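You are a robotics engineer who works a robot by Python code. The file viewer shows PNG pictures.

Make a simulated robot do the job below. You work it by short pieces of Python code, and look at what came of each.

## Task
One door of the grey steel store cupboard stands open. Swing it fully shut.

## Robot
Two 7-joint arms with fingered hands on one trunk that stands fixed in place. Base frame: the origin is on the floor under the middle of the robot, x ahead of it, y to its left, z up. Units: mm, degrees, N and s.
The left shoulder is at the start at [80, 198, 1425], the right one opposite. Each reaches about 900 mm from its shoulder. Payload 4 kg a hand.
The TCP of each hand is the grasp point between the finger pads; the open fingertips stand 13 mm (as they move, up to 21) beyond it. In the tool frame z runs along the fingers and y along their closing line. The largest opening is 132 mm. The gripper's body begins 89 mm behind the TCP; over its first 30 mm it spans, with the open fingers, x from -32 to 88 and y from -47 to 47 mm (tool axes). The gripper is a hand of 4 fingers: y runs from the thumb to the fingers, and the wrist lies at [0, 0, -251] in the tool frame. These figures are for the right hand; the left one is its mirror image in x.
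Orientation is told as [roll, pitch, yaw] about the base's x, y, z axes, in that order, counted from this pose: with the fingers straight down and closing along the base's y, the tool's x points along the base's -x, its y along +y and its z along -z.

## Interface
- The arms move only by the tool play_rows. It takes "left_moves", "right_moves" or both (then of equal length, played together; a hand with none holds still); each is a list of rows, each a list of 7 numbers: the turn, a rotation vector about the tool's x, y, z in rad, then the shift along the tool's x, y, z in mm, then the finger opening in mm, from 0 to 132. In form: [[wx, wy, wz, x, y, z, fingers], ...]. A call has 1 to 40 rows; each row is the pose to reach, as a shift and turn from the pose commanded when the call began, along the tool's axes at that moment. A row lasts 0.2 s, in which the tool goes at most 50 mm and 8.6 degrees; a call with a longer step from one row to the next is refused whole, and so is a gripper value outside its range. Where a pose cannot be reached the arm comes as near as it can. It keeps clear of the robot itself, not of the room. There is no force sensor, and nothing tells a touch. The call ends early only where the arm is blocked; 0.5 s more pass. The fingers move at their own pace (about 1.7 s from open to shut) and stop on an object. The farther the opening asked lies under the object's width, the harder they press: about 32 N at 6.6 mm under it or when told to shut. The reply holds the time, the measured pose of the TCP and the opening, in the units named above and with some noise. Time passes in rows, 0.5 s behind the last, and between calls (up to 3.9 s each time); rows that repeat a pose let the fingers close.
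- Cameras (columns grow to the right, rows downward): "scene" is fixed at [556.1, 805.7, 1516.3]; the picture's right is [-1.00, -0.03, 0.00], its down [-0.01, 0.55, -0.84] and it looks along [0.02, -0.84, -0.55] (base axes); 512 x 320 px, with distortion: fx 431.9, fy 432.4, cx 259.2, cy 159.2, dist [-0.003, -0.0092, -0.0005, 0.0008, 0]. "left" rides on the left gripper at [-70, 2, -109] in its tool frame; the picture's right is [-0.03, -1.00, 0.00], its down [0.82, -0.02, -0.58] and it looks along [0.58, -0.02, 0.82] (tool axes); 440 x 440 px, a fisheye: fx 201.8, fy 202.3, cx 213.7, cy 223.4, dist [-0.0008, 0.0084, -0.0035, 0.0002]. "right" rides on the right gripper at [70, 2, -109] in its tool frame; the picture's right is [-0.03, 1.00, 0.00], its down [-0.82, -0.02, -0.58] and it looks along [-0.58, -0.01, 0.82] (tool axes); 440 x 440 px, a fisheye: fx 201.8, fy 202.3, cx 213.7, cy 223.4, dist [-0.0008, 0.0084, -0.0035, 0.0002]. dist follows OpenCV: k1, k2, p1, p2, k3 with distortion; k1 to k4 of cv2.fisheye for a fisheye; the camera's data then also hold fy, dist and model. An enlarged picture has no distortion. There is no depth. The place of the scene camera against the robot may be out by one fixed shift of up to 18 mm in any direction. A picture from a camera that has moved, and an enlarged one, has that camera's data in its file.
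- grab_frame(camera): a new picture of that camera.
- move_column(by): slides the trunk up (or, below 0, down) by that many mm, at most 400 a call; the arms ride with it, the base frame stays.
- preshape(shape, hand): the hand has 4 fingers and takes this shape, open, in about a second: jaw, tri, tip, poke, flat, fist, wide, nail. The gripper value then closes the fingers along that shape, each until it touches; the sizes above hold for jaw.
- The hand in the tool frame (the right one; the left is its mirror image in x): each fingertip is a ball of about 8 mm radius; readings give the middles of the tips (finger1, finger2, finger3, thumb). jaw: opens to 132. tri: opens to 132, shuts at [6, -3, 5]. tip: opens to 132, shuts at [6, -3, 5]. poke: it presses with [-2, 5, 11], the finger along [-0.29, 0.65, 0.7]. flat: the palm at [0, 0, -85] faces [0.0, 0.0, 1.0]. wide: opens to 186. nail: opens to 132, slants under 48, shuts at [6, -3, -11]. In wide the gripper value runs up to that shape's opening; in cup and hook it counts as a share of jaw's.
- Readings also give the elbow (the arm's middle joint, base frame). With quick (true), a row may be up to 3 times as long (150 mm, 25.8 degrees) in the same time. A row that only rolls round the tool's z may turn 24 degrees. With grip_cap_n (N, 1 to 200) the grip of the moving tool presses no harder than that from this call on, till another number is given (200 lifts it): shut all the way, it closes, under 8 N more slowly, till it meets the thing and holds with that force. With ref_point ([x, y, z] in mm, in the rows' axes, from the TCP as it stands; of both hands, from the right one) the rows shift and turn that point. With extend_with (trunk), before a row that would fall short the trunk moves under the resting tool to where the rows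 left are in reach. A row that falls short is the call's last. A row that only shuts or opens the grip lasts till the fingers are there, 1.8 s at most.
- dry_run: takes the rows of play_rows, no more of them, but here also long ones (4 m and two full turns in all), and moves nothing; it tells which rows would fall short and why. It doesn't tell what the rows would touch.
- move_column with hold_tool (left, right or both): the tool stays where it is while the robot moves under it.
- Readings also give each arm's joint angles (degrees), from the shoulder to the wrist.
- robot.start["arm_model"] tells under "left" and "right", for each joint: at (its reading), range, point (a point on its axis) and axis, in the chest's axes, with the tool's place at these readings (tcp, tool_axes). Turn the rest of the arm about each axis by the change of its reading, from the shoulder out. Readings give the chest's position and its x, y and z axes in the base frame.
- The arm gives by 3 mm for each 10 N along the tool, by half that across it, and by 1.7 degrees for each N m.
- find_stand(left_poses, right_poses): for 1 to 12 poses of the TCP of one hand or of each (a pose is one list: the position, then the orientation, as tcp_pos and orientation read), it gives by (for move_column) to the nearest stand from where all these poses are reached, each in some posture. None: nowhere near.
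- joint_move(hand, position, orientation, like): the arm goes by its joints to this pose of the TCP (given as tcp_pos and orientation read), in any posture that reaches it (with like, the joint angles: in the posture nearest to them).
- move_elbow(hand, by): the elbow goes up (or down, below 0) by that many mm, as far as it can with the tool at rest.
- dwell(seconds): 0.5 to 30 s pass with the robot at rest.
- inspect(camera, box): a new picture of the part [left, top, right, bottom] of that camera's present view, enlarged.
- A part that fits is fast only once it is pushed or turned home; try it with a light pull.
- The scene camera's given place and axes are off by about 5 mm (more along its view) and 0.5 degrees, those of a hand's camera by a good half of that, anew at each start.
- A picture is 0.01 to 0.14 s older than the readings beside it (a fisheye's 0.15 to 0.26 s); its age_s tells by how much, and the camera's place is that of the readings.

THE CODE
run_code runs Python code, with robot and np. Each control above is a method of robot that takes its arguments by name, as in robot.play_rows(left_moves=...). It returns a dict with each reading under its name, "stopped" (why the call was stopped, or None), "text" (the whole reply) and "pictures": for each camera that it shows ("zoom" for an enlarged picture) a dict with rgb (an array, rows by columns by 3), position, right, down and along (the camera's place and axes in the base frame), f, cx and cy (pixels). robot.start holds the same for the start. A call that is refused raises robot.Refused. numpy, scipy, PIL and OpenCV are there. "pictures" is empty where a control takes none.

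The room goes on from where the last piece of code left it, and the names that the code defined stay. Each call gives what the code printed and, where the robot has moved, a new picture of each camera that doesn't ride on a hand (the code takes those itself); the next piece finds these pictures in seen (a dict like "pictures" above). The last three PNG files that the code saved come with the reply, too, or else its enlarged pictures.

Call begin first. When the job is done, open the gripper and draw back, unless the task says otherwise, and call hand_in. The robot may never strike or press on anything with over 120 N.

Request:
begin()

```text
The code runs in /workdir/runs/start0.
time_s: 0.0
left_tcp_pos: [499.9, 393.9, 1173.6]
left_orientation: [0.0, 0.2, 0.1]
left_width: 132.1
left_shape: jaw
left_fingertips: [[-18.2, 74.3, 4.5], [18.6, 74.3, 4.9], [18.3, -74.5, 5.5], [-18.1, -73.8, 5.1]]
left_joint angles: [25.2, 3.8, 95.2, 18.3, 71.1, -160.5, 135.9]
left_elbow: [237.6, 274.1, 1321.1]
right_tcp_pos: [603.5, -87.4, 1146.3]
right_orientation: [-0.1, 0.1, 0.0]
right_width: 131.8
right_shape: jaw
right_fingertips: [[18.7, 73.6, 5.3], [-17.8, 74.7, 5.5], [-17.7, -73.6, 5.0], [17.7, -74.1, 5.3]]
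right_joint angles: [-11.9, 25.8, 56.8, 35.3, 106.5, 163.2, 28.3]
right_elbow: [316.2, -147.1, 1289.6]
trunk travel left (down, up): [-834.0, 6.0]
chest position: [3.9, 2.4, 1424.9]
chest axes: [[1.0, 0.0, -0.0029], [0.0, 1.0, -0.0009], [0.0029, 0.0009, 1.0]]
at 0 s; pictures: scene
```

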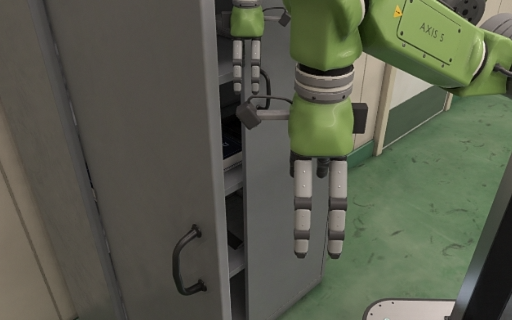

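```python
from PIL import Image
import json
def save(p,name,scale=2):
    im=Image.fromarray(np.asarray(p['rgb']).astype(np.uint8))
    im=im.resize((im.width*scale,im.height*scale),Image.LANCZOS)
    im.save(name)
P={}
for c in ['scene','left','right']:
    r=robot.grab_frame(camera=c)
    p=r['pictures'][c]
    P[c+'0']=p
    print(c,{k:v for k,v in p.items() if k!='rgb'})
    save(p,c+'.png')
print(robot.start['arm_model'])
print(robot.start.keys())
```

```text
scene {'position': array([ 556.1,  805.7, 1516.3]), 'right': array([-0.9997, -0.0258,  0.    ]), 'down': array([-0.0141,  0.5466, -0.8373]), 'along': array([ 0.0216, -0.837 , -0.5468]), 'f': 431.9, 'cx': 259.2, 'cy': 159.2, 'fy': 432.4, 'dist': array([-0.003 , -0.0092, -0.0005,  0.0008,  0.    ]), 'model': 'radial', 'age_s': 0.021}
left {'position': array([ 566.8,  395.1, 1282.7]), 'right': array([ 0.0248, -0.9997,  0.001 ]), 'down': array([-0.8167, -0.0196,  0.5767]), 'along': array([-0.5765, -0.0151, -0.8169]), 'f': 201.8, 'cx': 213.7, 'cy': 223.4, 'fy': 202.3, 'dist': array([-0.0008,  0.0084, -0.0035,  0.0002]), 'model': 'fisheye', 'age_s': 0.235}
right {'position': array([ 533.9,  -85. , 1254.6]), 'right': array([ 2.650e-02,  9.997e-01, -1.000e-04]), 'down': array([ 0.817 , -0.0215,  0.5763]), 'along': array([ 0.5761, -0.0154, -0.8172]), 'f': 201.8, 'cx': 213.7, 'cy': 223.4, 'fy': 202.3, 'dist': array([-0.0008,  0.0084, -0.0035,  0.0002]), 'model': 'fisheye', 'age_s': 0.184}
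{'left': {'at': [25.22, 3.8, 95.15, 18.32, 71.1, -160.51, 135.85], 'range': [[-107.0, 107.0], [-66.0, 124.0], [-26.0, 95.0], [2.0, 147.0], [-164.0, 164.0], [-164.0, 164.0], [-172.0, 172.0]], 'point': [[75.6, 196.2, 100.6], [75.9, 196.3, 0.5], [86.5, 201.2, -167.0], [231.3, 269.4, -104.8], [324.7, 313.4, -91.8], [491.3, 391.9, 3.8], [491.6, 392.0, -66.2]], 'axis': [[-0.0029, -0.0009, 1.0], [0.4261, -0.9047, 0.0004], [0.4261, -0.9047, 0.0004], [0.4261, -0.9047, 0.0004], [-0.8028, -0.3783, -0.4608], [-0.6237, -0.6036, 0.4967], [-0.0047, -0.0009, 1.0]], 'slides': [False, False, False, False, False, False, False], 'tcp': [492.5, 392.1, -247.5], 'tool_axes': [[-1.0, 0.0, -0.0047], [0.0, 1.0, 0.0009], [0.0047, 0.0009, -1.0]]}, 'right': {'at': [-11.87, 25.84, 56.83, 35.32, 106.45, 163.17, 28.34], 'range': [[-107.0, 107.0], [-66.0, 124.0], [-26.0, 95.0], [2.0, 147.0], [-164.0, 164.0], [-164.0, 164.0], [-172.0, 172.0]], 'point': [[75.6, -198.9, 100.2], [75.9, -198.8, 0.2], [148.0, -183.6, -150.7], [315.4, -148.4, -135.9], [416.3, -127.2, -121.6], [595.3, -89.6, -23.7], [595.7, -89.5, -93.7]], 'axis': [[0.0029, 0.0009, -1.0], [0.2057, -0.9786, -0.0003], [0.2057, -0.9786, -0.0003], [0.2057, -0.9786, -0.0003], [0.8628, 0.1813, 0.4719], [0.7646, 0.4114, -0.4961], [0.0048, 0.0008, -1.0]], 'slides': [False, False, False, False, False, False, False], 'tcp': [596.6, -89.4, -275.1], 'tool_axes': [[-1.0, 0.0, -0.0048], [0.0, 1.0, 0.0008], [0.0048, 0.0008, -1.0]]}}
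dict_keys(['stopped', 'text', 'time_s', 'left_tcp_pos', 'left_orientation', 'left_width', 'left_shape', 'left_fingertips', 'left_joint angles', 'left_elbow', 'right_tcp_pos', 'right_orientation', 'right_width', 'right_shape', 'right_fingertips', 'right_joint angles', 'right_elbow', 'trunk travel left (down, up)', 'chest position', 'chest axes', 'pictures', 'arm_model'])
at 0 s; pictures: scene.png, left.png, right.png
```

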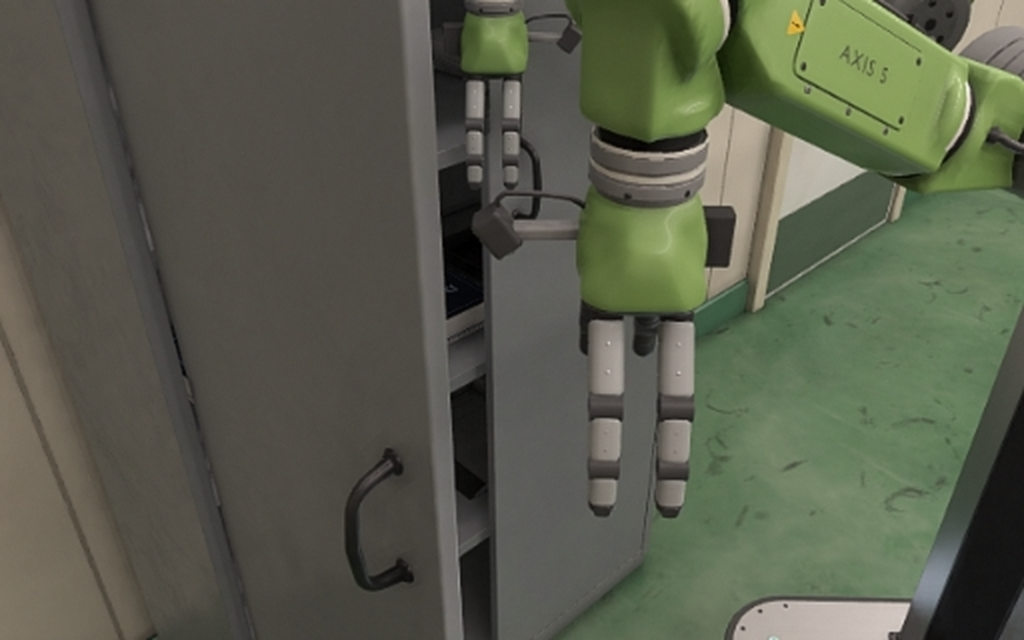

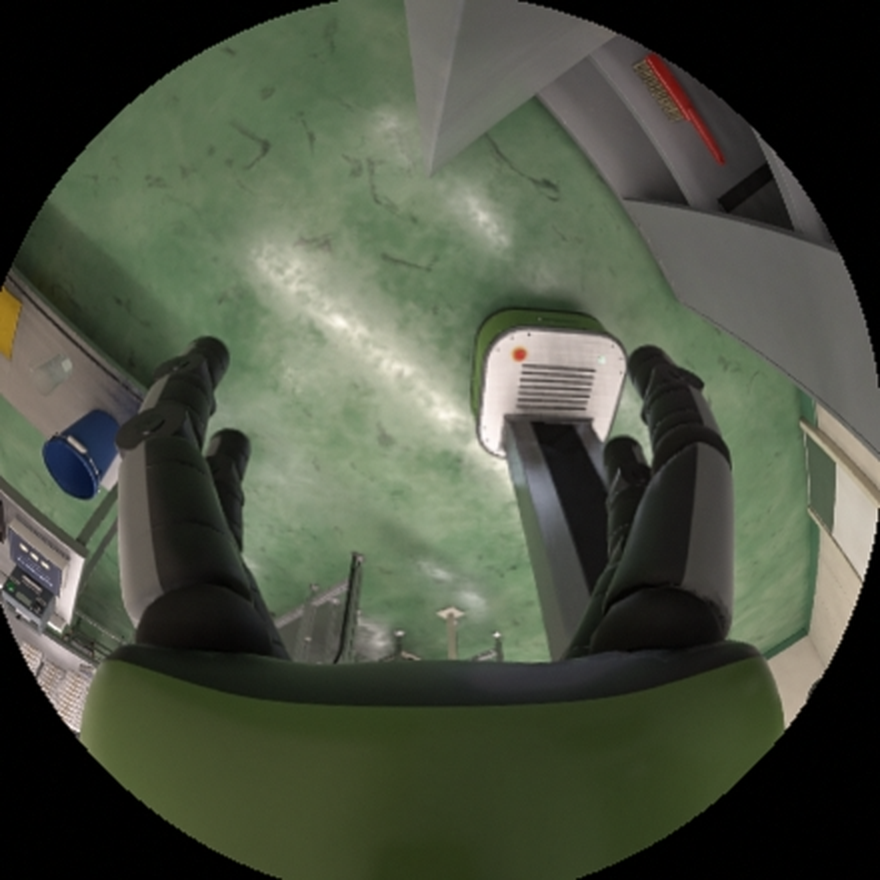

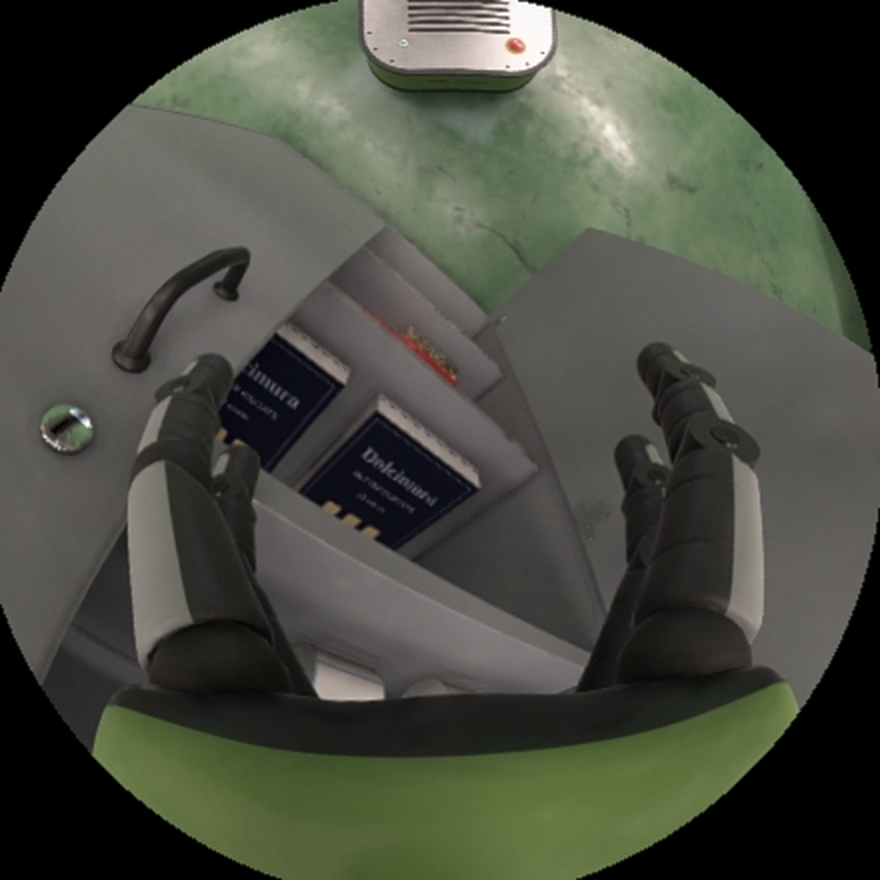

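```python
import cv2
def ray(p,u,v):
    K=np.array([[p['f'],0,p['cx']],[0,p.get('fy',p['f']),p['cy']],[0,0,1.]])
    if p.get('model')=='fisheye':
        x=(u-p['cx'])/p['f']; y=(v-p['cy'])/p['fy']; td=np.hypot(x,y); k=p['dist']; t=td
        for _ in range(20):
            t=td/(1+k[0]*t**2+k[1]*t**4+k[2]*t**6+k[3]*t**8)
        d=np.array([np.sin(t)*x/td,np.sin(t)*y/td,np.cos(t)])
    elif p.get('model')=='radial':
        q=cv2.undistortPoints(np.array([[[u,v]]],float),K,np.array(p['dist'],float))[0,0]
        d=np.array([q[0],q[1],1.])
    else:
        d=np.array([(u-p['cx'])/p['f'],(v-p['cy'])/p.get('fy',p['f']),1.])
    d=d[0]*np.array(p['right'])+d[1]*np.array(p['down'])+d[2]*np.array(p['along'])
    return np.array(p['position'],float),d/np.linalg.norm(d)
def proj(p,X):
    X=np.array(X,float)-p['position']
    c=np.array([X@p['right'],X@p['down'],X@p['along']])
    if p.get('model')=='fisheye':
        r=np.hypot(c[0],c[1]); t=np.arctan2(r,c[2]); k=p['dist']
        td=t*(1+k[0]*t**2+k[1]*t**4+k[2]*t**6+k[3]*t**8)
        return np.array([p['cx']+p['f']*td*c[0]/r,p['cy']+p['fy']*td*c[1]/r])
    return np.array([p['cx']+p['f']*c[0]/c[2],p['cy']+p.get('fy',p['f'])*c[1]/c[2]])
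def tri(*obs):
    A=np.zeros((3,3));b=np.zeros(3);R=[]
    for p,u,v in obs:
        o,d=ray(p,u,v);M=np.eye(3)-np.outer(d,d);A+=M;b+=M@o;R.append((o,M))
    X=np.linalg.solve(A,b)
    return X.round(1),[round(float(np.linalg.norm(M@(X-o))),1) for o,M in R]
def atz(p,u,v,z):
    o,d=ray(p,u,v);return (o+d*(z-o[2])/d[2]).round(1)
S,L,R=P['scene0'],P['left0'],P['right0']
h=lambda a,b:(a/2-.25,b/2-.25)
print('open door bottom corner',tri((R,*h(590,228)),(L,*h(430,176))))
print('closed door inner bottom',tri((R,*h(387,225)),(L,*h(622,199))))
print('closed door outer bottom',tri((R,*h(272,135)),(L,*h(680,302)),(S,*h(643,563))))
print('hinge bottom',tri((R,*h(488,316)),(L,*h(535,96))))
print('closed handle lower foot',tri((R,*h(226,291)),(S,*h(520,213))))
for z in (0,50,80):
  print(z,atz(R,*h(590,228),z),atz(L,*h(430,176),z),atz(R,*h(488,316),z),atz(R,*h(387,225),z),atz(R,*h(272,135),z))
r=robot.inspect(camera='scene',box=[100,150,300,320])
r=robot.inspect(camera='right',box=[170,80,370,280])
```

```text
open door bottom corner (array([616.3, 389.6,  66.5]), [17.8, 17.8])
closed door inner bottom (array([ 623.2, -205.8,   32.1]), [15.1, 15.1])
closed door outer bottom (array([ 301.5, -544.4,  -22.2]), [26.5, 19.4, 7.1])
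hinge bottom (array([912.4,  94.5,  21.6]), [8.9, 8.9])
closed handle lower foot (array([ 579.4, -216.5, 1013.5]), [1.7, 1.7])
0 [602.  415.7   0. ] [637.8 389.3   0. ] [909.6  97.6   0. ] [ 610.1 -208.7    0. ] [ 279.  -539.8    0. ]
50 [599.3 395.7  50. ] [635.  389.6  50. ] [894.6  90.4  50. ] [ 607.  -203.8   50. ] [ 289.2 -521.7   50. ]
80 [597.7 383.8  80. ] [633.4 389.7  80. ] [885.6  86.   80. ] [ 605.2 -200.8   80. ] [ 295.3 -510.8   80. ]
at 0 s; pictures: 005_zoom.png, 006_zoom.png
```

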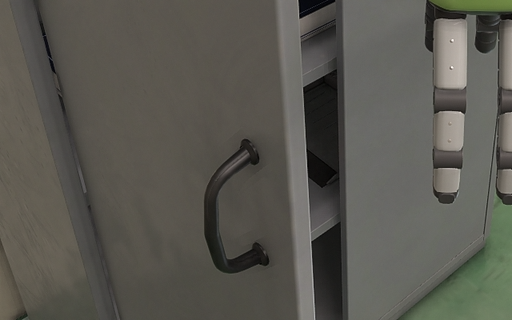

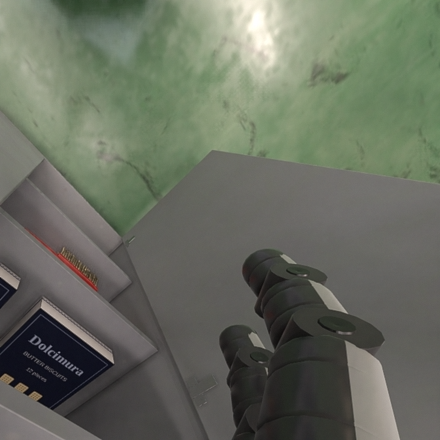

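```python
from scipy.spatial.transform import Rotation as Rot
R0=np.diag([-1.,1,-1])
def Rm(o): return Rot.from_euler('xyz',o,degrees=True).as_matrix()@R0
def ori(M): return Rot.from_matrix(M@R0.T).as_euler('xyz',degrees=True)
state={'last':robot.start}
cmd={h_:(np.array(robot.start[h_+'_tcp_pos'],float),Rm(robot.start[h_+'_orientation'])) for h_ in('left','right')}
def rows_to(hand,way,grip,step=30,astep=6,frm=None):
    p0,M0=frm or cmd[hand]
    rows=[];p,M=p0,M0
    for q,N in way:
        q=np.array(q,float)
        rv=Rot.from_matrix(M.T@N).as_rotvec()
        n=max(1,int(np.ceil(max(np.linalg.norm(q-p)/step,np.degrees(np.linalg.norm(rv))/astep))))
        for i in range(1,n+1):
            pi=p+(q-p)*i/n; Mi=M@Rot.from_rotvec(rv*i/n).as_matrix()
            rows.append([float(x) for x in list(Rot.from_matrix(M0.T@Mi).as_rotvec())+list(M0.T@(pi-p0))+[grip]])
        p,M=q,N
    return rows
r=robot.inspect(camera='right',box=[100,100,290,290])
r=robot.inspect(camera='left',box=[250,0,440,190])
rows=rows_to('right',[([420,-80,1146],Rm([0,0,0]))],132)
print(robot.dry_run(right_moves=rows)['text'])
```

```text
right hand would fall short: row 5, 6, 7 (row 5: joint 3, 6 at its end (1 is at the shoulder); short by 27.0 mm and 0.0 degrees; no clear posture reaches the last pose from here; it does with the tool turned by [11.0, -11.0, 0.0] degrees about the base axes; with extend_with the robot looks for a place from which the rows are in reach)
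right fingertips at the last pose, as now bent (base frame): [[400.0, -7.0, 1142.0], [436.0, -7.0, 1142.0], [436.0, -155.0, 1142.0], [400.0, -155.0, 1141.0]]
at 0 s; pictures: scene, 007_zoom.png, 008_zoom.png
```

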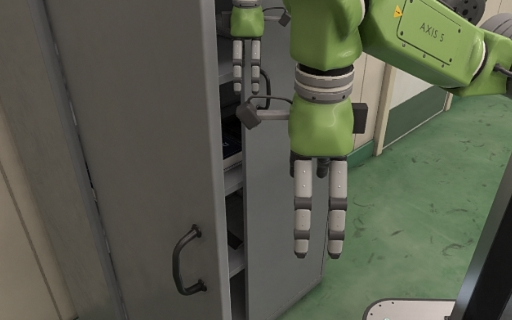

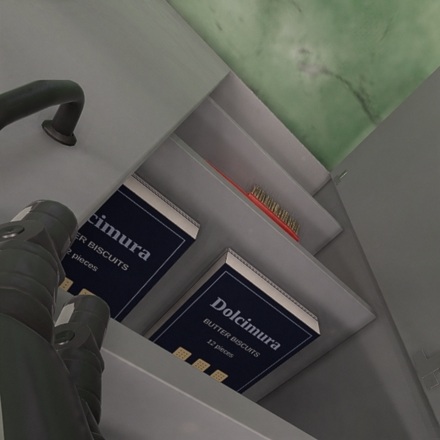

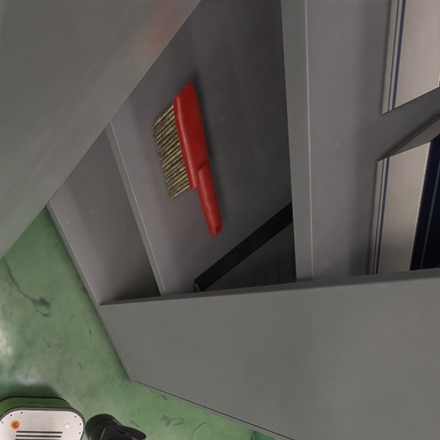

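```python
for way in ([([480,-80,1120],Rm([0,-5,0])),([380,-130,1060],Rm([0,-20,0]))],
            [([480,-80,1120],Rm([0,-5,0])),([360,-150,1000],Rm([0,-25,10]))],
            [([480,-80,1120],Rm([0,-5,0])),([380,-150,1050],Rm([10,-30,10]))],
            [([480,-80,1120],Rm([0,-5,0])),([350,-180,950],Rm([0,-30,0]))],):
    rows=rows_to('right',way,132)
    print(len(rows),robot.dry_run(right_moves=rows)['text'])
```

```text
10 every row is in reach
right fingertips at the last pose, as now bent (base frame): [[363.0, -57.0, 1050.0], [397.0, -57.0, 1062.0], [397.0, -205.0, 1062.0], [363.0, -205.0, 1049.0]]
12 every row is in reach
right fingertips at the last pose, as now bent (base frame): [[332.0, -80.0, 988.0], [364.0, -75.0, 1004.0], [389.0, -220.0, 1003.0], [357.0, -226.0, 988.0]]
10 every row is in reach
right fingertips at the last pose, as now bent (base frame): [[346.0, -82.0, 1048.0], [377.0, -76.0, 1066.0], [415.0, -218.0, 1044.0], [384.0, -223.0, 1026.0]]
13 every row is in reach
right fingertips at the last pose, as now bent (base frame): [[335.0, -107.0, 937.0], [366.0, -107.0, 955.0], [366.0, -255.0, 955.0], [335.0, -255.0, 937.0]]
at 0 s; pictures: scene
```

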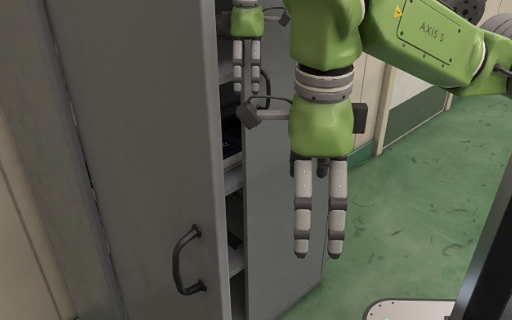

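```python
def go(hand,way,grip,step=30,astep=6,**kw):
    rows=rows_to(hand,way,grip,step,astep)
    r=robot.play_rows(**{hand+'_moves':rows},**kw)
    state['last']=r
    if r['stopped']:
        print('STOPPED',r['stopped']); print(r['text'])
    cmd[hand]=(np.array(way[-1][0],float),way[-1][1])
    print(hand,r[hand+'_tcp_pos'],r[hand+'_orientation'],r[hand+'_width'],'elbow',r[hand+'_elbow'],'j',r[hand+'_joint angles'],'chest',r['chest position'])
    return r
def snap(c,key):
    p=robot.grab_frame(camera=c)['pictures'][c];P[key]=p;save(p,c+'.png');return p
r=go('right',[([480,-80,1120],Rm([0,-5,0])),([360,-150,1020],Rm([0,-28,10]))],132)
print(r['text'])
snap('right','right1');snap('scene','scene1')
```

```text
right [356.6, -151.9, 1019.1] [0.2, -28.1, 9.9] 131.8 elbow [-50.3, -217.4, 1149.3] j [-8.7, -55.8, 46.1, 124.1, 147.9, 104.3, 56.2] chest [2.0, -0.5, 1413.6]
time_s: 3.5
left_tcp_pos: [499.5, 393.5, 1173.8]
left_orientation: [-0.1, 0.2, 0.1]
left_width: 132.1
left_shape: jaw
left_fingertips: [[-18.2, 74.3, 4.5], [18.6, 74.3, 4.9], [18.3, -74.5, 5.5], [-18.1, -73.8, 5.1]]
left_joint angles: [25.1, 6.0, 96.2, 15.2, 72.3, -161.9, 137.2]
left_elbow: [240.8, 272.7, 1318.3]
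right_tcp_pos: [356.6, -151.9, 1019.1]
right_orientation: [0.2, -28.1, 9.9]
right_width: 131.8
right_shape: jaw
right_fingertips: [[18.7, 73.6, 5.3], [-17.8, 74.7, 5.5], [-17.7, -73.6, 5.0], [17.7, -74.1, 5.3]]
right_joint angles: [-8.7, -55.8, 46.1, 124.1, 147.9, 104.3, 56.2]
right_elbow: [-50.3, -217.4, 1149.3]
right joints allow a turn about the tool's z of: [120.0, -230.0]
trunk travel left (down, up): [-834.0, 6.0]
chest position: [2.0, -0.5, 1413.6]
chest axes: [[1.0, 0.0, -0.0011], [0.0, 1.0, -0.0006], [0.0011, 0.0006, 1.0]]
at 4 s; pictures: scene, right.png, scene.png
```

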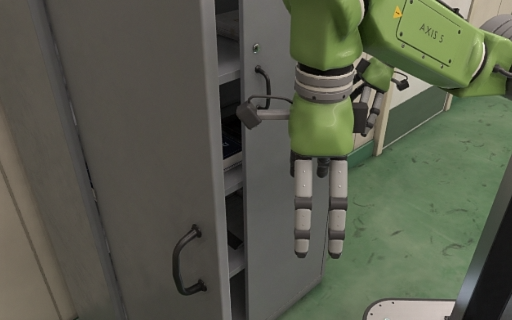

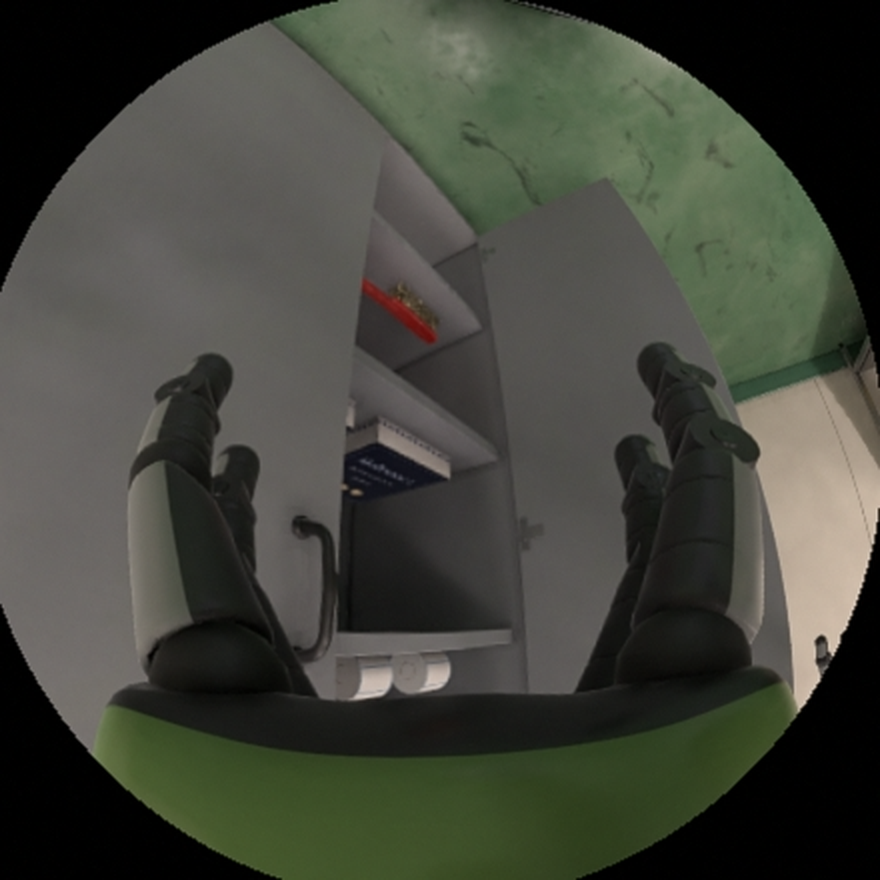

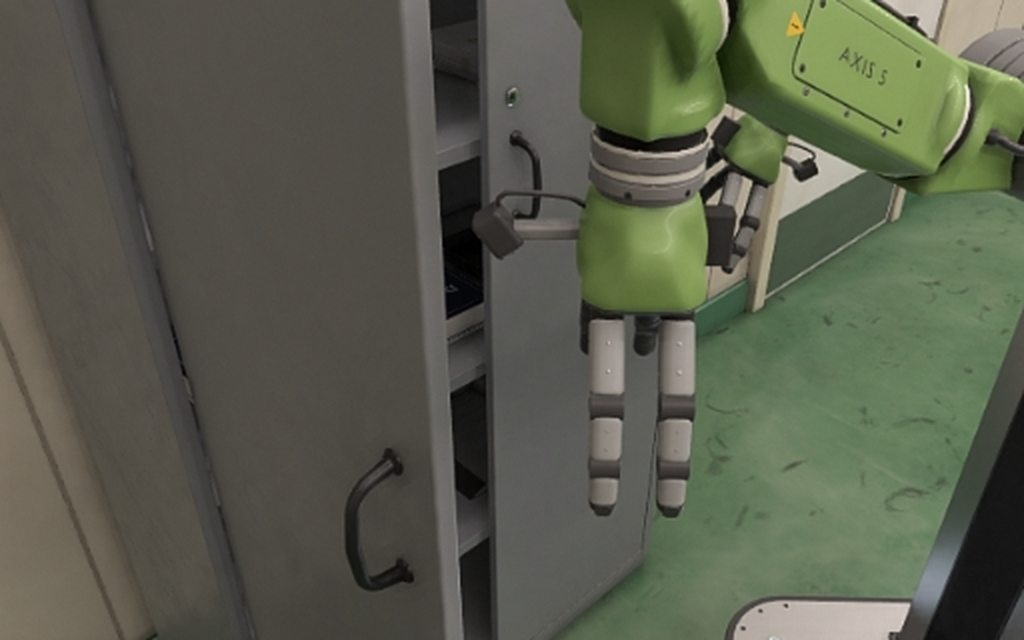

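```python
S1,R1=P['scene1'],P['right1']
def az(p,u,v):
    o,d=ray(p,u,v);return o[:2],d[:2]/np.linalg.norm(d[:2])
def vline(*obs):
    A=np.zeros((2,2));b=np.zeros(2);Rr=[]
    for p,u,v in obs:
        o,d=az(p,u,v);M=np.eye(2)-np.outer(d,d);A+=M;b+=M@o;Rr.append((o,M))
    X=np.linalg.solve(A,b);return X.round(1),[round(float(np.linalg.norm(M@(X-o))),1) for o,M in Rr]
print('free edge inner',vline((S1,*h(440,200)),(S1,*h(457,520)),(R1,*h(700,320)),(R1,*h(790,640)),(R,*h(860,346)),(L,*h(464,0))))
print('free edge outer',vline((S1,*h(411,150)),(S1,*h(437,520)),(L,*h(405,0))))
print('hinge inner',vline((R1,*h(517,535)),(R1,*h(483,255)),(R,*h(575,520)),(S1,*h(185,385)),(S1,*h(148,230))))
print('closed edge',vline((R1,*h(360,300)),(R1,*h(340,550)),(R,*h(300,300)),(S1,*h(487,100)),(S1,*h(493,500)),(L,*h(720,215))))
print('closed handle upper foot',tri((R,*h(131,356)),(S1,*h(517,138))))
print('closed handle lower foot',tri((R,*h(226,291)),(S1,*h(520,213)),(R1,*h(301,526))))
print('lock',tri((R,*h(67,428)),(S1,*h(512,97))))
print('door bottom corner',tri((R,*h(590,228)),(R1,*h(608,179)),(L,*h(430,176))))
print('open handle feet',atz(S1,*h(404,572),1013),atz(S1,*h(393,462),1135))
print('hinge mid',tri((R1,*h(532,532)),(R,*h(597,516))))
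```

```text
free edge inner (array([604.6, 394.1]), [3.5, 3.9, 6.5, 1.6, 2.7, 3.9])
free edge outer (array([620.5, 401.6]), [0.3, 0.3, 0.0])
hinge inner (array([918.6, 103.6]), [4.7, 3.4, 1.3, 1.8, 1.6])
closed edge (array([ 623.6, -198.1]), [0.2, 4.0, 9.0, 3.5, 0.2, 10.4])
closed handle upper foot (array([ 582.6, -220. , 1114.2]), [2.7, 2.7])
closed handle lower foot (array([ 580.2, -226.7,  999.6]), [2.7, 8.4, 6.5])
lock (array([ 588.8, -220.5, 1165. ]), [3.4, 3.4])
door bottom corner (array([613.3, 393.8,  52.3]), [14.1, 8.1, 22.0])
open handle feet [ 651.8  377.8 1013. ] [ 647.9  392.5 1135. ]
hinge mid (array([891.3, 120.2, 909.7]), [3.2, 3.2])
at 4 s; pictures: none, as the robot has not moved
```

```python
H=np.array([915.,105.])
dd=lambda t:np.array([np.cos(np.radians(t)),np.sin(np.radians(t))])
nn=lambda t:np.array([np.sin(np.radians(t)),-np.cos(np.radians(t))])
def hand_M(phi,tilt): return Rm([0,-(90-tilt),phi])
def pose(t,r=365,off=22,z=1250,phi=None,tilt=25):
    if phi is None: phi=np.interp(t,[136,181,226],[-68,-45,-28])
    xy=H+r*dd(t)+off*nn(t)
    return (np.array([xy[0],xy[1],z]),hand_M(phi,tilt))
for tilt,z in ((25,1250),(35,1230),(15,1280),(45,1220)):
    way=[([480,440,1174],Rm([0,-10,0])),([520,480,1220],hand_M(-30,55)),pose(136,480,60,z,tilt=tilt),pose(136,365,55,z,tilt=tilt)]+[pose(t,z=z,tilt=tilt) for t in range(136,230,6)]
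    rows=rows_to('left',way,0,step=400,astep=90)
    print(tilt,z,len(rows),robot.dry_run(left_moves=rows)['text'])
```

```text
25 1250 20 left hand would fall short: row 3, 4 (row 3: the arm is stretched; short by 10.0 mm and 4.0 degrees; another posture of the arm reaches the last pose; with extend_with the robot looks for a place from which the rows are in reach)
left fingertips at the last pose, as now bent (base frame): [[688.0, -84.0, 1266.0], [675.0, -77.0, 1233.0], [605.0, -207.0, 1233.0], [618.0, -214.0, 1266.0]]
35 1230 20 left hand would fall short: row 3, 4 (row 3: the arm is stretched; short by 5.0 mm and 2.0 degrees; another posture of the arm reaches the last pose; with extend_with the robot looks for a place from which the rows are in reach)
left fingertips at the last pose, as now bent (base frame): [[690.0, -85.0, 1244.0], [672.0, -75.0, 1214.0], [602.0, -206.0, 1214.0], [620.0, -215.0, 1243.0]]
15 1280 20 left hand would fall short: row 3, 4 (row 3: the arm is stretched; short by 15.0 mm and 7.0 degrees; another posture of the arm reaches the last pose; with extend_with the robot looks for a place from which the rows are in reach)
left fingertips at the last pose, as now bent (base frame): [[685.0, -83.0, 1298.0], [677.0, -78.0, 1263.0], [608.0, -209.0, 1263.0], [616.0, -213.0, 1298.0]]
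45 1220 20 left hand would fall short: row 4 (row 4: the arm is stretched; short by 37.0 mm and 0.0 degrees; another posture of the arm reaches the last pose; with extend_with the robot looks for a place from which the rows are in reach)
left fingertips at the last pose, as now bent (base frame): [[692.0, -86.0, 1231.0], [669.0, -74.0, 1205.0], [600.0, -204.0, 1205.0], [622.0, -216.0, 1231.0]]
at 4 s; pictures: scene
```

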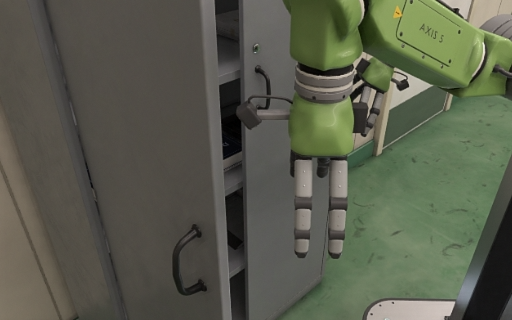

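```python
def pose(t,r=375,off=22,z=1260,phi=None,tilt=22):
    if phi is None: phi=np.interp(t,[136,150,181,226],[-56,-56,-45,-32])
    xy=H+r*dd(t)+off*nn(t)
    return (np.array([xy[0],xy[1],z]),hand_M(phi,tilt))
pre=[([480,430,1174],Rm([0,-10,0])),([510,460,1220],hand_M(-25,55)),pose(136,490,50,phi=-50)]
way=pre+[pose(136,375,45)]+[pose(t) for t in range(136,230,6)]
rows=rows_to('left',way,0,step=400,astep=90)
print(len(rows),robot.dry_run(left_moves=rows)['text'])
print([w[0].round() if hasattr(w[0],'round') else w[0] for w in way])
```

```text
20 every row is in reach
left fingertips at the last pose, as now bent (base frame): [[684.0, -94.0, 1277.0], [673.0, -87.0, 1243.0], [594.0, -212.0, 1243.0], [606.0, -219.0, 1276.0]]
[[480, 430, 1174], [510, 460, 1220], array([ 597.,  481., 1260.]), array([ 677.,  398., 1260.]), array([ 661.,  381., 1260.]), array([ 633.,  353., 1260.]), array([ 609.,  322., 1260.]), array([ 588.,  289., 1260.]), array([ 570.,  254., 1260.]), array([ 556.,  217., 1260.]), array([ 547.,  179., 1260.]), array([ 541.,  140., 1260.]), array([ 539.,  101., 1260.]), array([ 542.,   62., 1260.]), array([ 548.,   23., 1260.]), array([ 559.,  -15., 1260.]), array([ 574.,  -52., 1260.]), array([ 592.,  -86., 1260.]), array([ 614., -119., 1260.]), array([ 639., -149., 1260.])]
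at 4 s; pictures: scene
```

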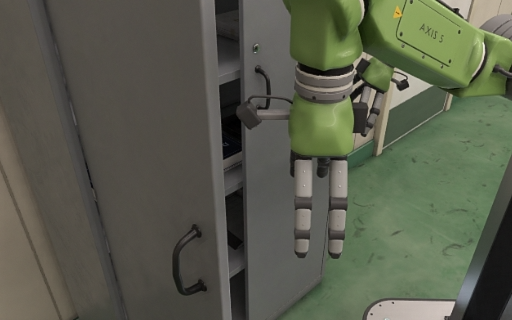

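```python
r=go('left',[pre[0]],132)
r=robot.play_rows(left_moves=[[0,0,0,0,0,0,0]])
r=go('left',pre[1:],0,step=25,astep=5)
print(r['left_fingertips'])
snap('left','left2');snap('right','right2');snap('scene','scene2')
```

```text
left [475.2, 429.5, 1174.2] [0.2, -10.3, 0.0] 132.1 elbow [207.3, 280.3, 1272.5] j [33.3, -6.2, 95.3, 36.2, 75.2, -158.4, 128.8] chest [0.3, 1.1, 1408.1]
left [592.8, 481.6, 1262.6] [-0.6, -68.1, -49.4] 0.0 elbow [257.1, 421.5, 1306.1] j [51.8, 42.2, 43.9, 20.5, 122.5, -135.9, 62.7] chest [1.7, 1.9, 1405.7]
[[-18.2, 4.8, 4.4], [18.0, 5.2, 3.8], [17.4, -4.0, 3.8], [-17.5, -3.9, 4.4]]
at 14 s; pictures: scene, left.png, right.png, scene.png
```

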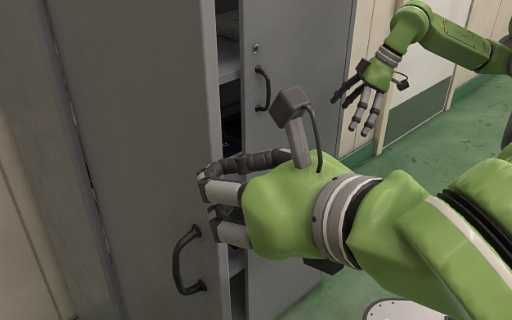

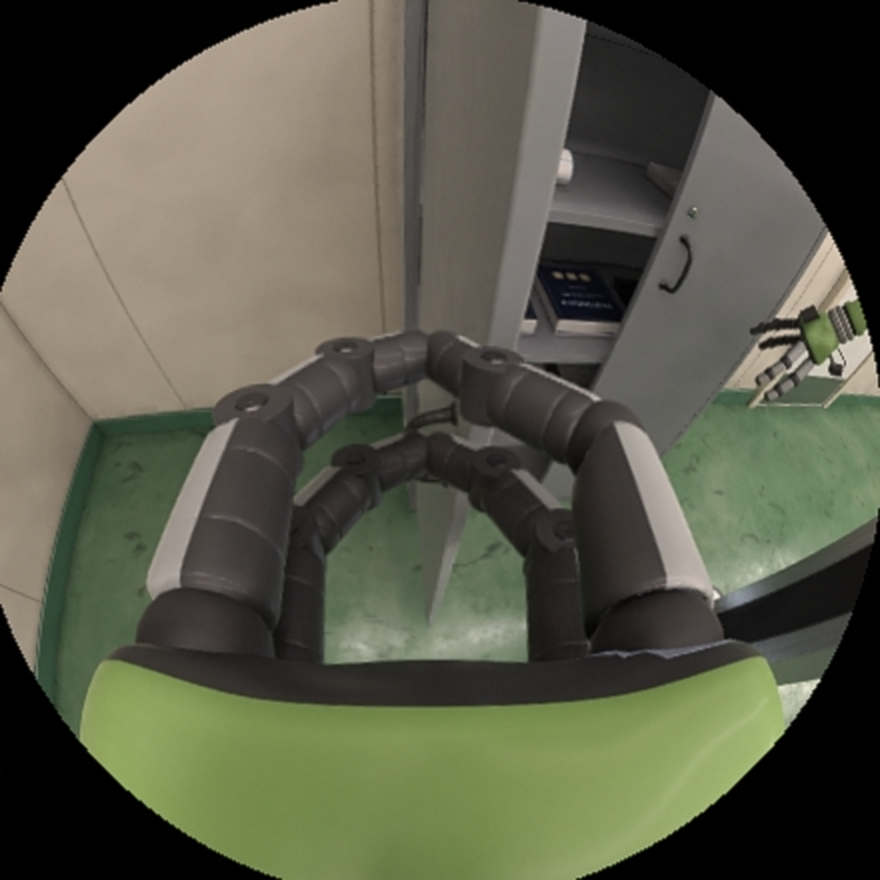

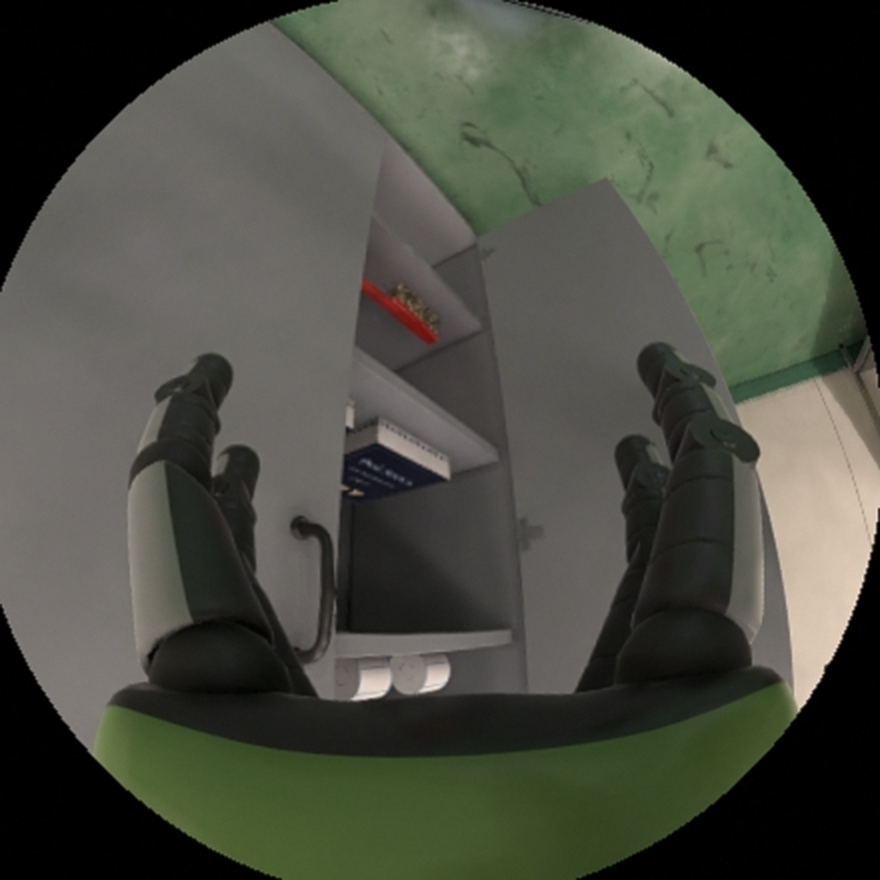

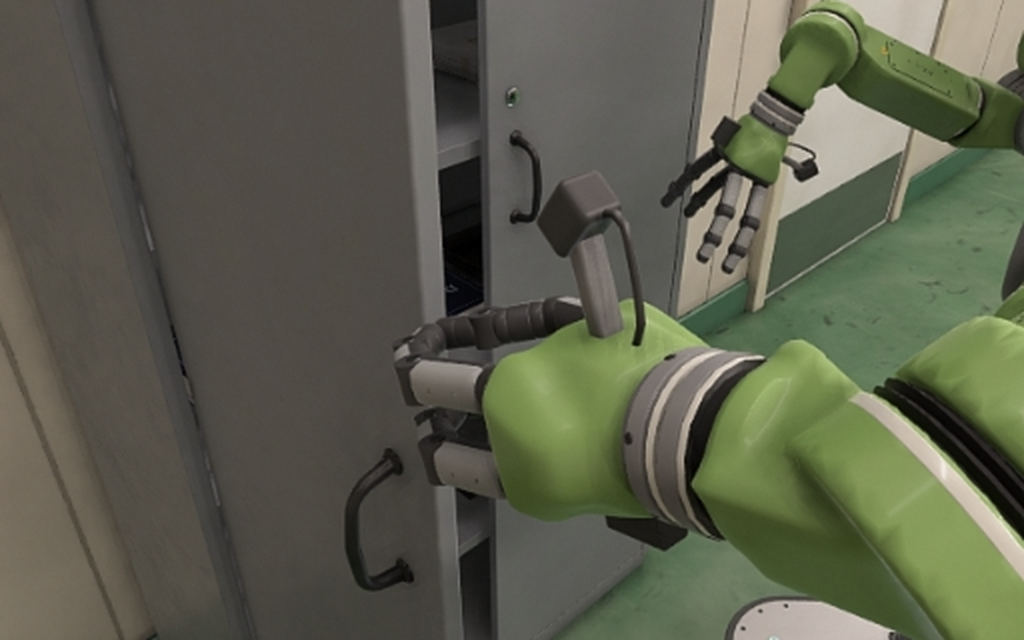

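```python
L2,S2,R2=P['left2'],P['scene2'],P['right2']
print('free edge inner',vline((S1,*h(440,200)),(R1,*h(700,320)),(R1,*h(790,640)),(R,*h(860,346)),(L,*h(464,0)),(L2,*h(586,20)),(L2,*h(524,320))))
print('free edge outer',vline((S1,*h(411,150)),(L,*h(405,0)),(L2,*h(541,10)),(L2,*h(491,320))))
print('closed handle upper foot',tri((R,*h(131,356)),(S1,*h(517,138)),(L2,*h(684,240))))
print('closed handle lower foot',tri((R,*h(226,291)),(S1,*h(520,213)),(R1,*h(301,526)),(L2,*h(664,287))))
print('lock',tri((R,*h(67,428)),(S1,*h(512,97)),(L2,*h(693,212))))
print('hinge',vline((R1,*h(517,535)),(R,*h(575,520)),(S1,*h(185,385)),(L2,*h(421,215))))
def pose(t,r=360,off=None,z=1260,phi=None,tilt=22):
    if phi is None: phi=np.interp(t,[136,150,181,226],[-53,-56,-45,-32])
    if off is None: off=np.interp(t,[136,150,181,226],[48,38,27,22])
    xy=H+r*dd(t)+off*nn(t)
    return (np.array([xy[0],xy[1],z]),hand_M(phi,tilt))
way=[pose(136,470,70,phi=-48),pose(136,360,70,phi=-48)]+[pose(t) for t in range(136,230,6)]
rows=rows_to('left',way,0,step=400,astep=90)
print(len(rows),robot.dry_run(left_moves=rows)['text'])
```

```text
free edge inner (array([604.3, 394.3]), [3.7, 6.1, 2.0, 2.3, 4.1, 1.3, 1.6])
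free edge outer (array([619.6, 401.3]), [0.7, 0.2, 1.0, 0.3])
closed handle upper foot (array([ 585.6, -219.6, 1115.6]), [6.0, 0.6, 6.6])
closed handle lower foot (array([ 583.4, -227.5, 1000.9]), [4.9, 7.2, 8.5, 8.3])
lock (array([ 590.4, -214.9, 1170.7]), [7.5, 1.3, 7.9])
hinge (array([922.3, 103.6]), [3.3, 2.9, 1.5, 1.8])
18 every row is in reach
left fingertips at the last pose, as now bent (base frame): [[657.0, -141.0, 1277.0], [646.0, -134.0, 1243.0], [641.0, -142.0, 1243.0], [653.0, -149.0, 1277.0]]
at 14 s; pictures: scene
```

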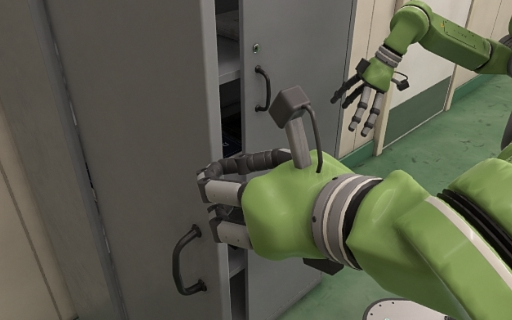

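```python
r=go('left',way[:2],0,step=15,astep=4)
print(way[1][0])
snap('left','left3');snap('scene','scene3')
```

```text
left [703.3, 404.4, 1261.8] [-0.1, -68.3, -47.9] 0.0 elbow [308.8, 386.9, 1308.7] j [39.3, 48.5, 33.9, 23.5, 106.4, -114.7, 53.6] chest [2.9, 1.5, 1405.5]
[ 704.66375781  405.43079939 1260.        ]
at 17 s; pictures: scene, left.png, scene.png
```

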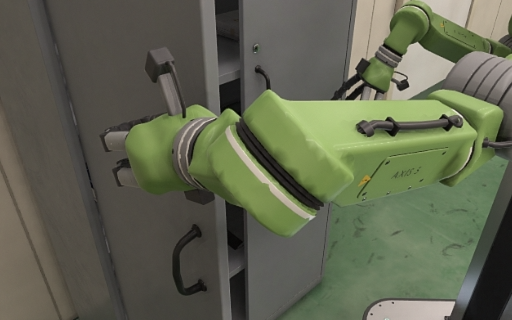

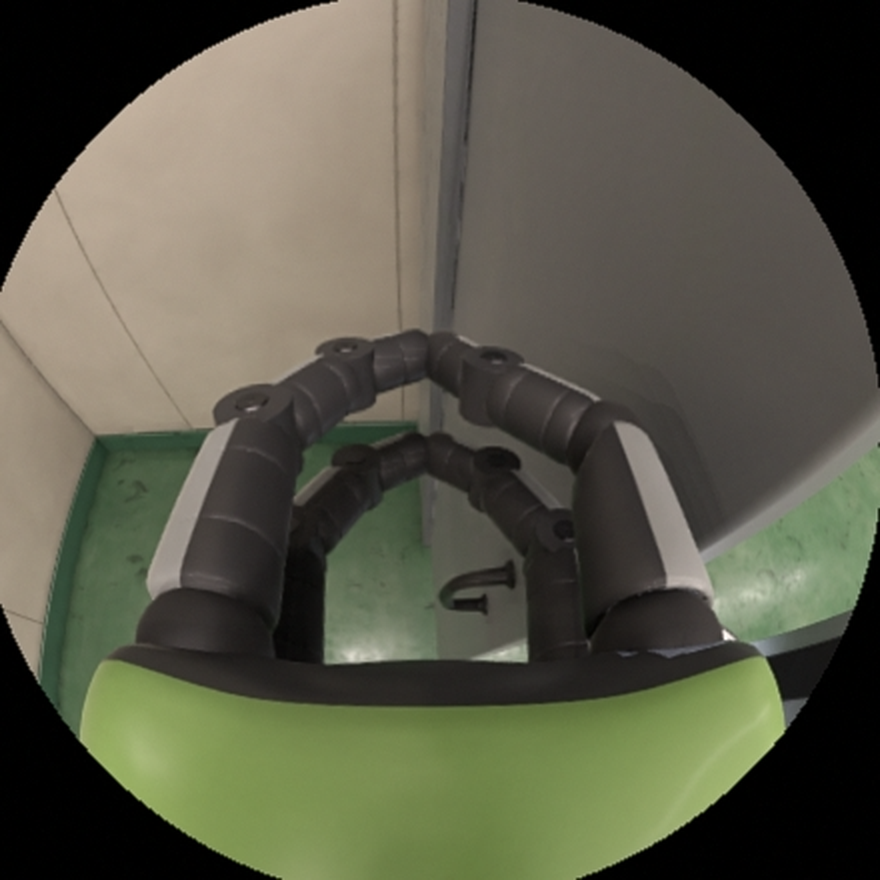

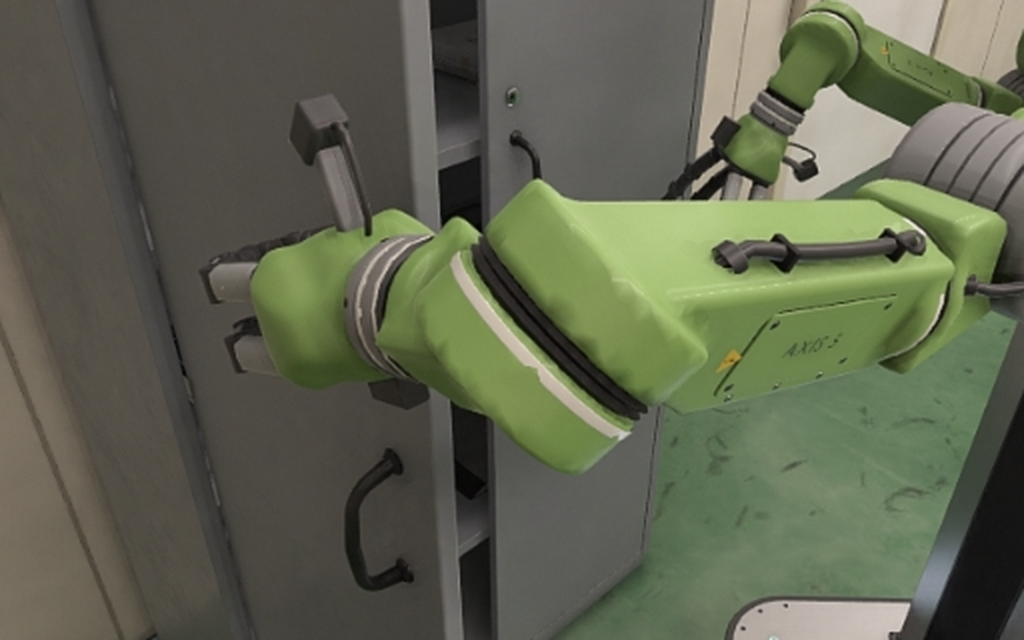

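```python
r=go('left',[pose(t) for t in (136,138,141,144,147,150,153,156)],0,step=7,astep=2)
print(cmd['left'][0])
snap('left','left4');snap('right','right4');snap('scene','scene4')
```

```text
left [598.4, 281.5, 1260.7] [0.3, -68.0, -54.4] 0.0 elbow [235.0, 307.7, 1225.3] j [35.5, 6.6, 68.3, 47.0, 115.5, -126.2, 74.5] chest [1.8, 0.8, 1402.1]
[ 600.71367225  284.19495115 1260.        ]
at 23 s; pictures: scene, left.png, right.png, scene.png
```

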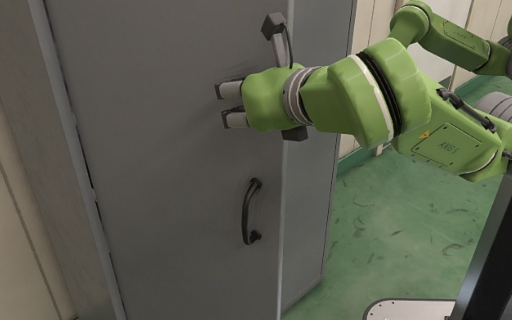

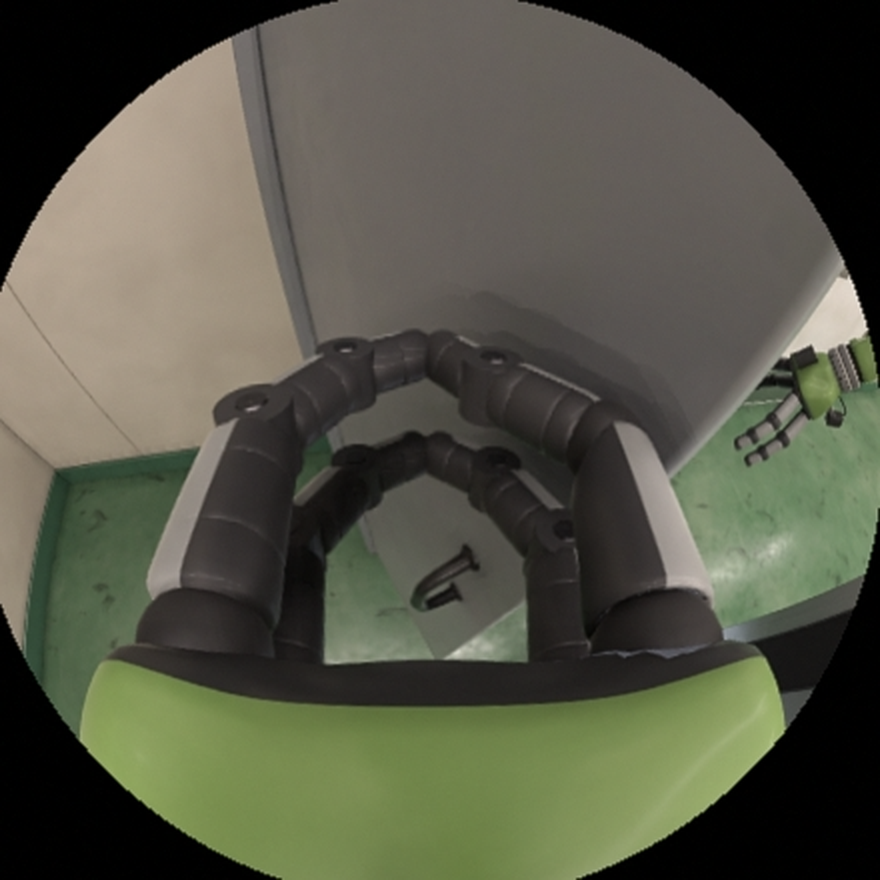

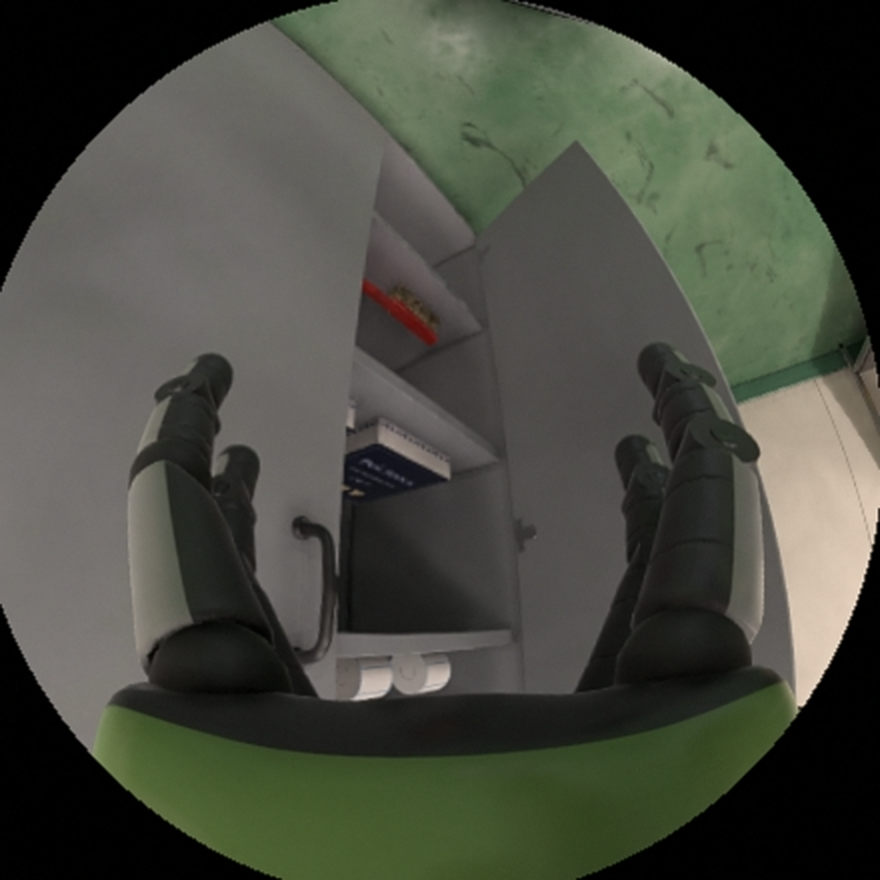

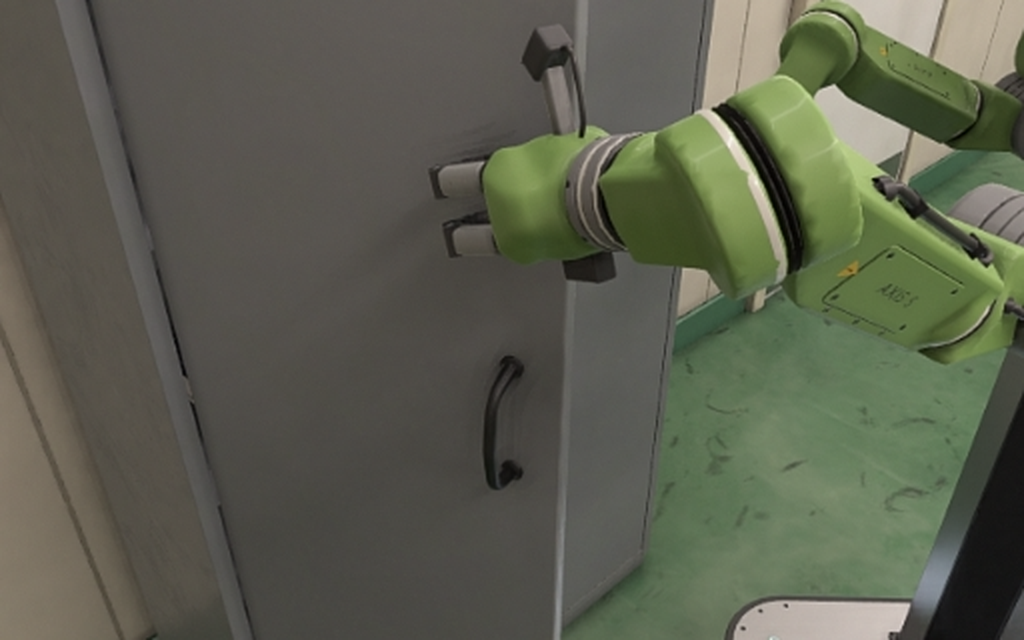

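```python
r=go('left',[pose(t) for t in np.arange(157.5,201.1,1.5)],0,step=11,astep=3)
print(cmd['left'][0])
snap('left','left5');snap('right','right5');snap('scene','scene5')
```

```text
left [569.1, 0.9, 1261.4] [0.6, -68.0, -39.9] 0.0 elbow [146.4, 186.0, 1166.9] j [-9.2, -28.7, 76.4, 86.7, 53.9, -85.2, 92.3] chest [1.3, -0.9, 1401.4]
[ 5.70031485e+02 -8.80413491e-01  1.26000000e+03]
at 30 s; pictures: scene, left.png, right.png, scene.png
```

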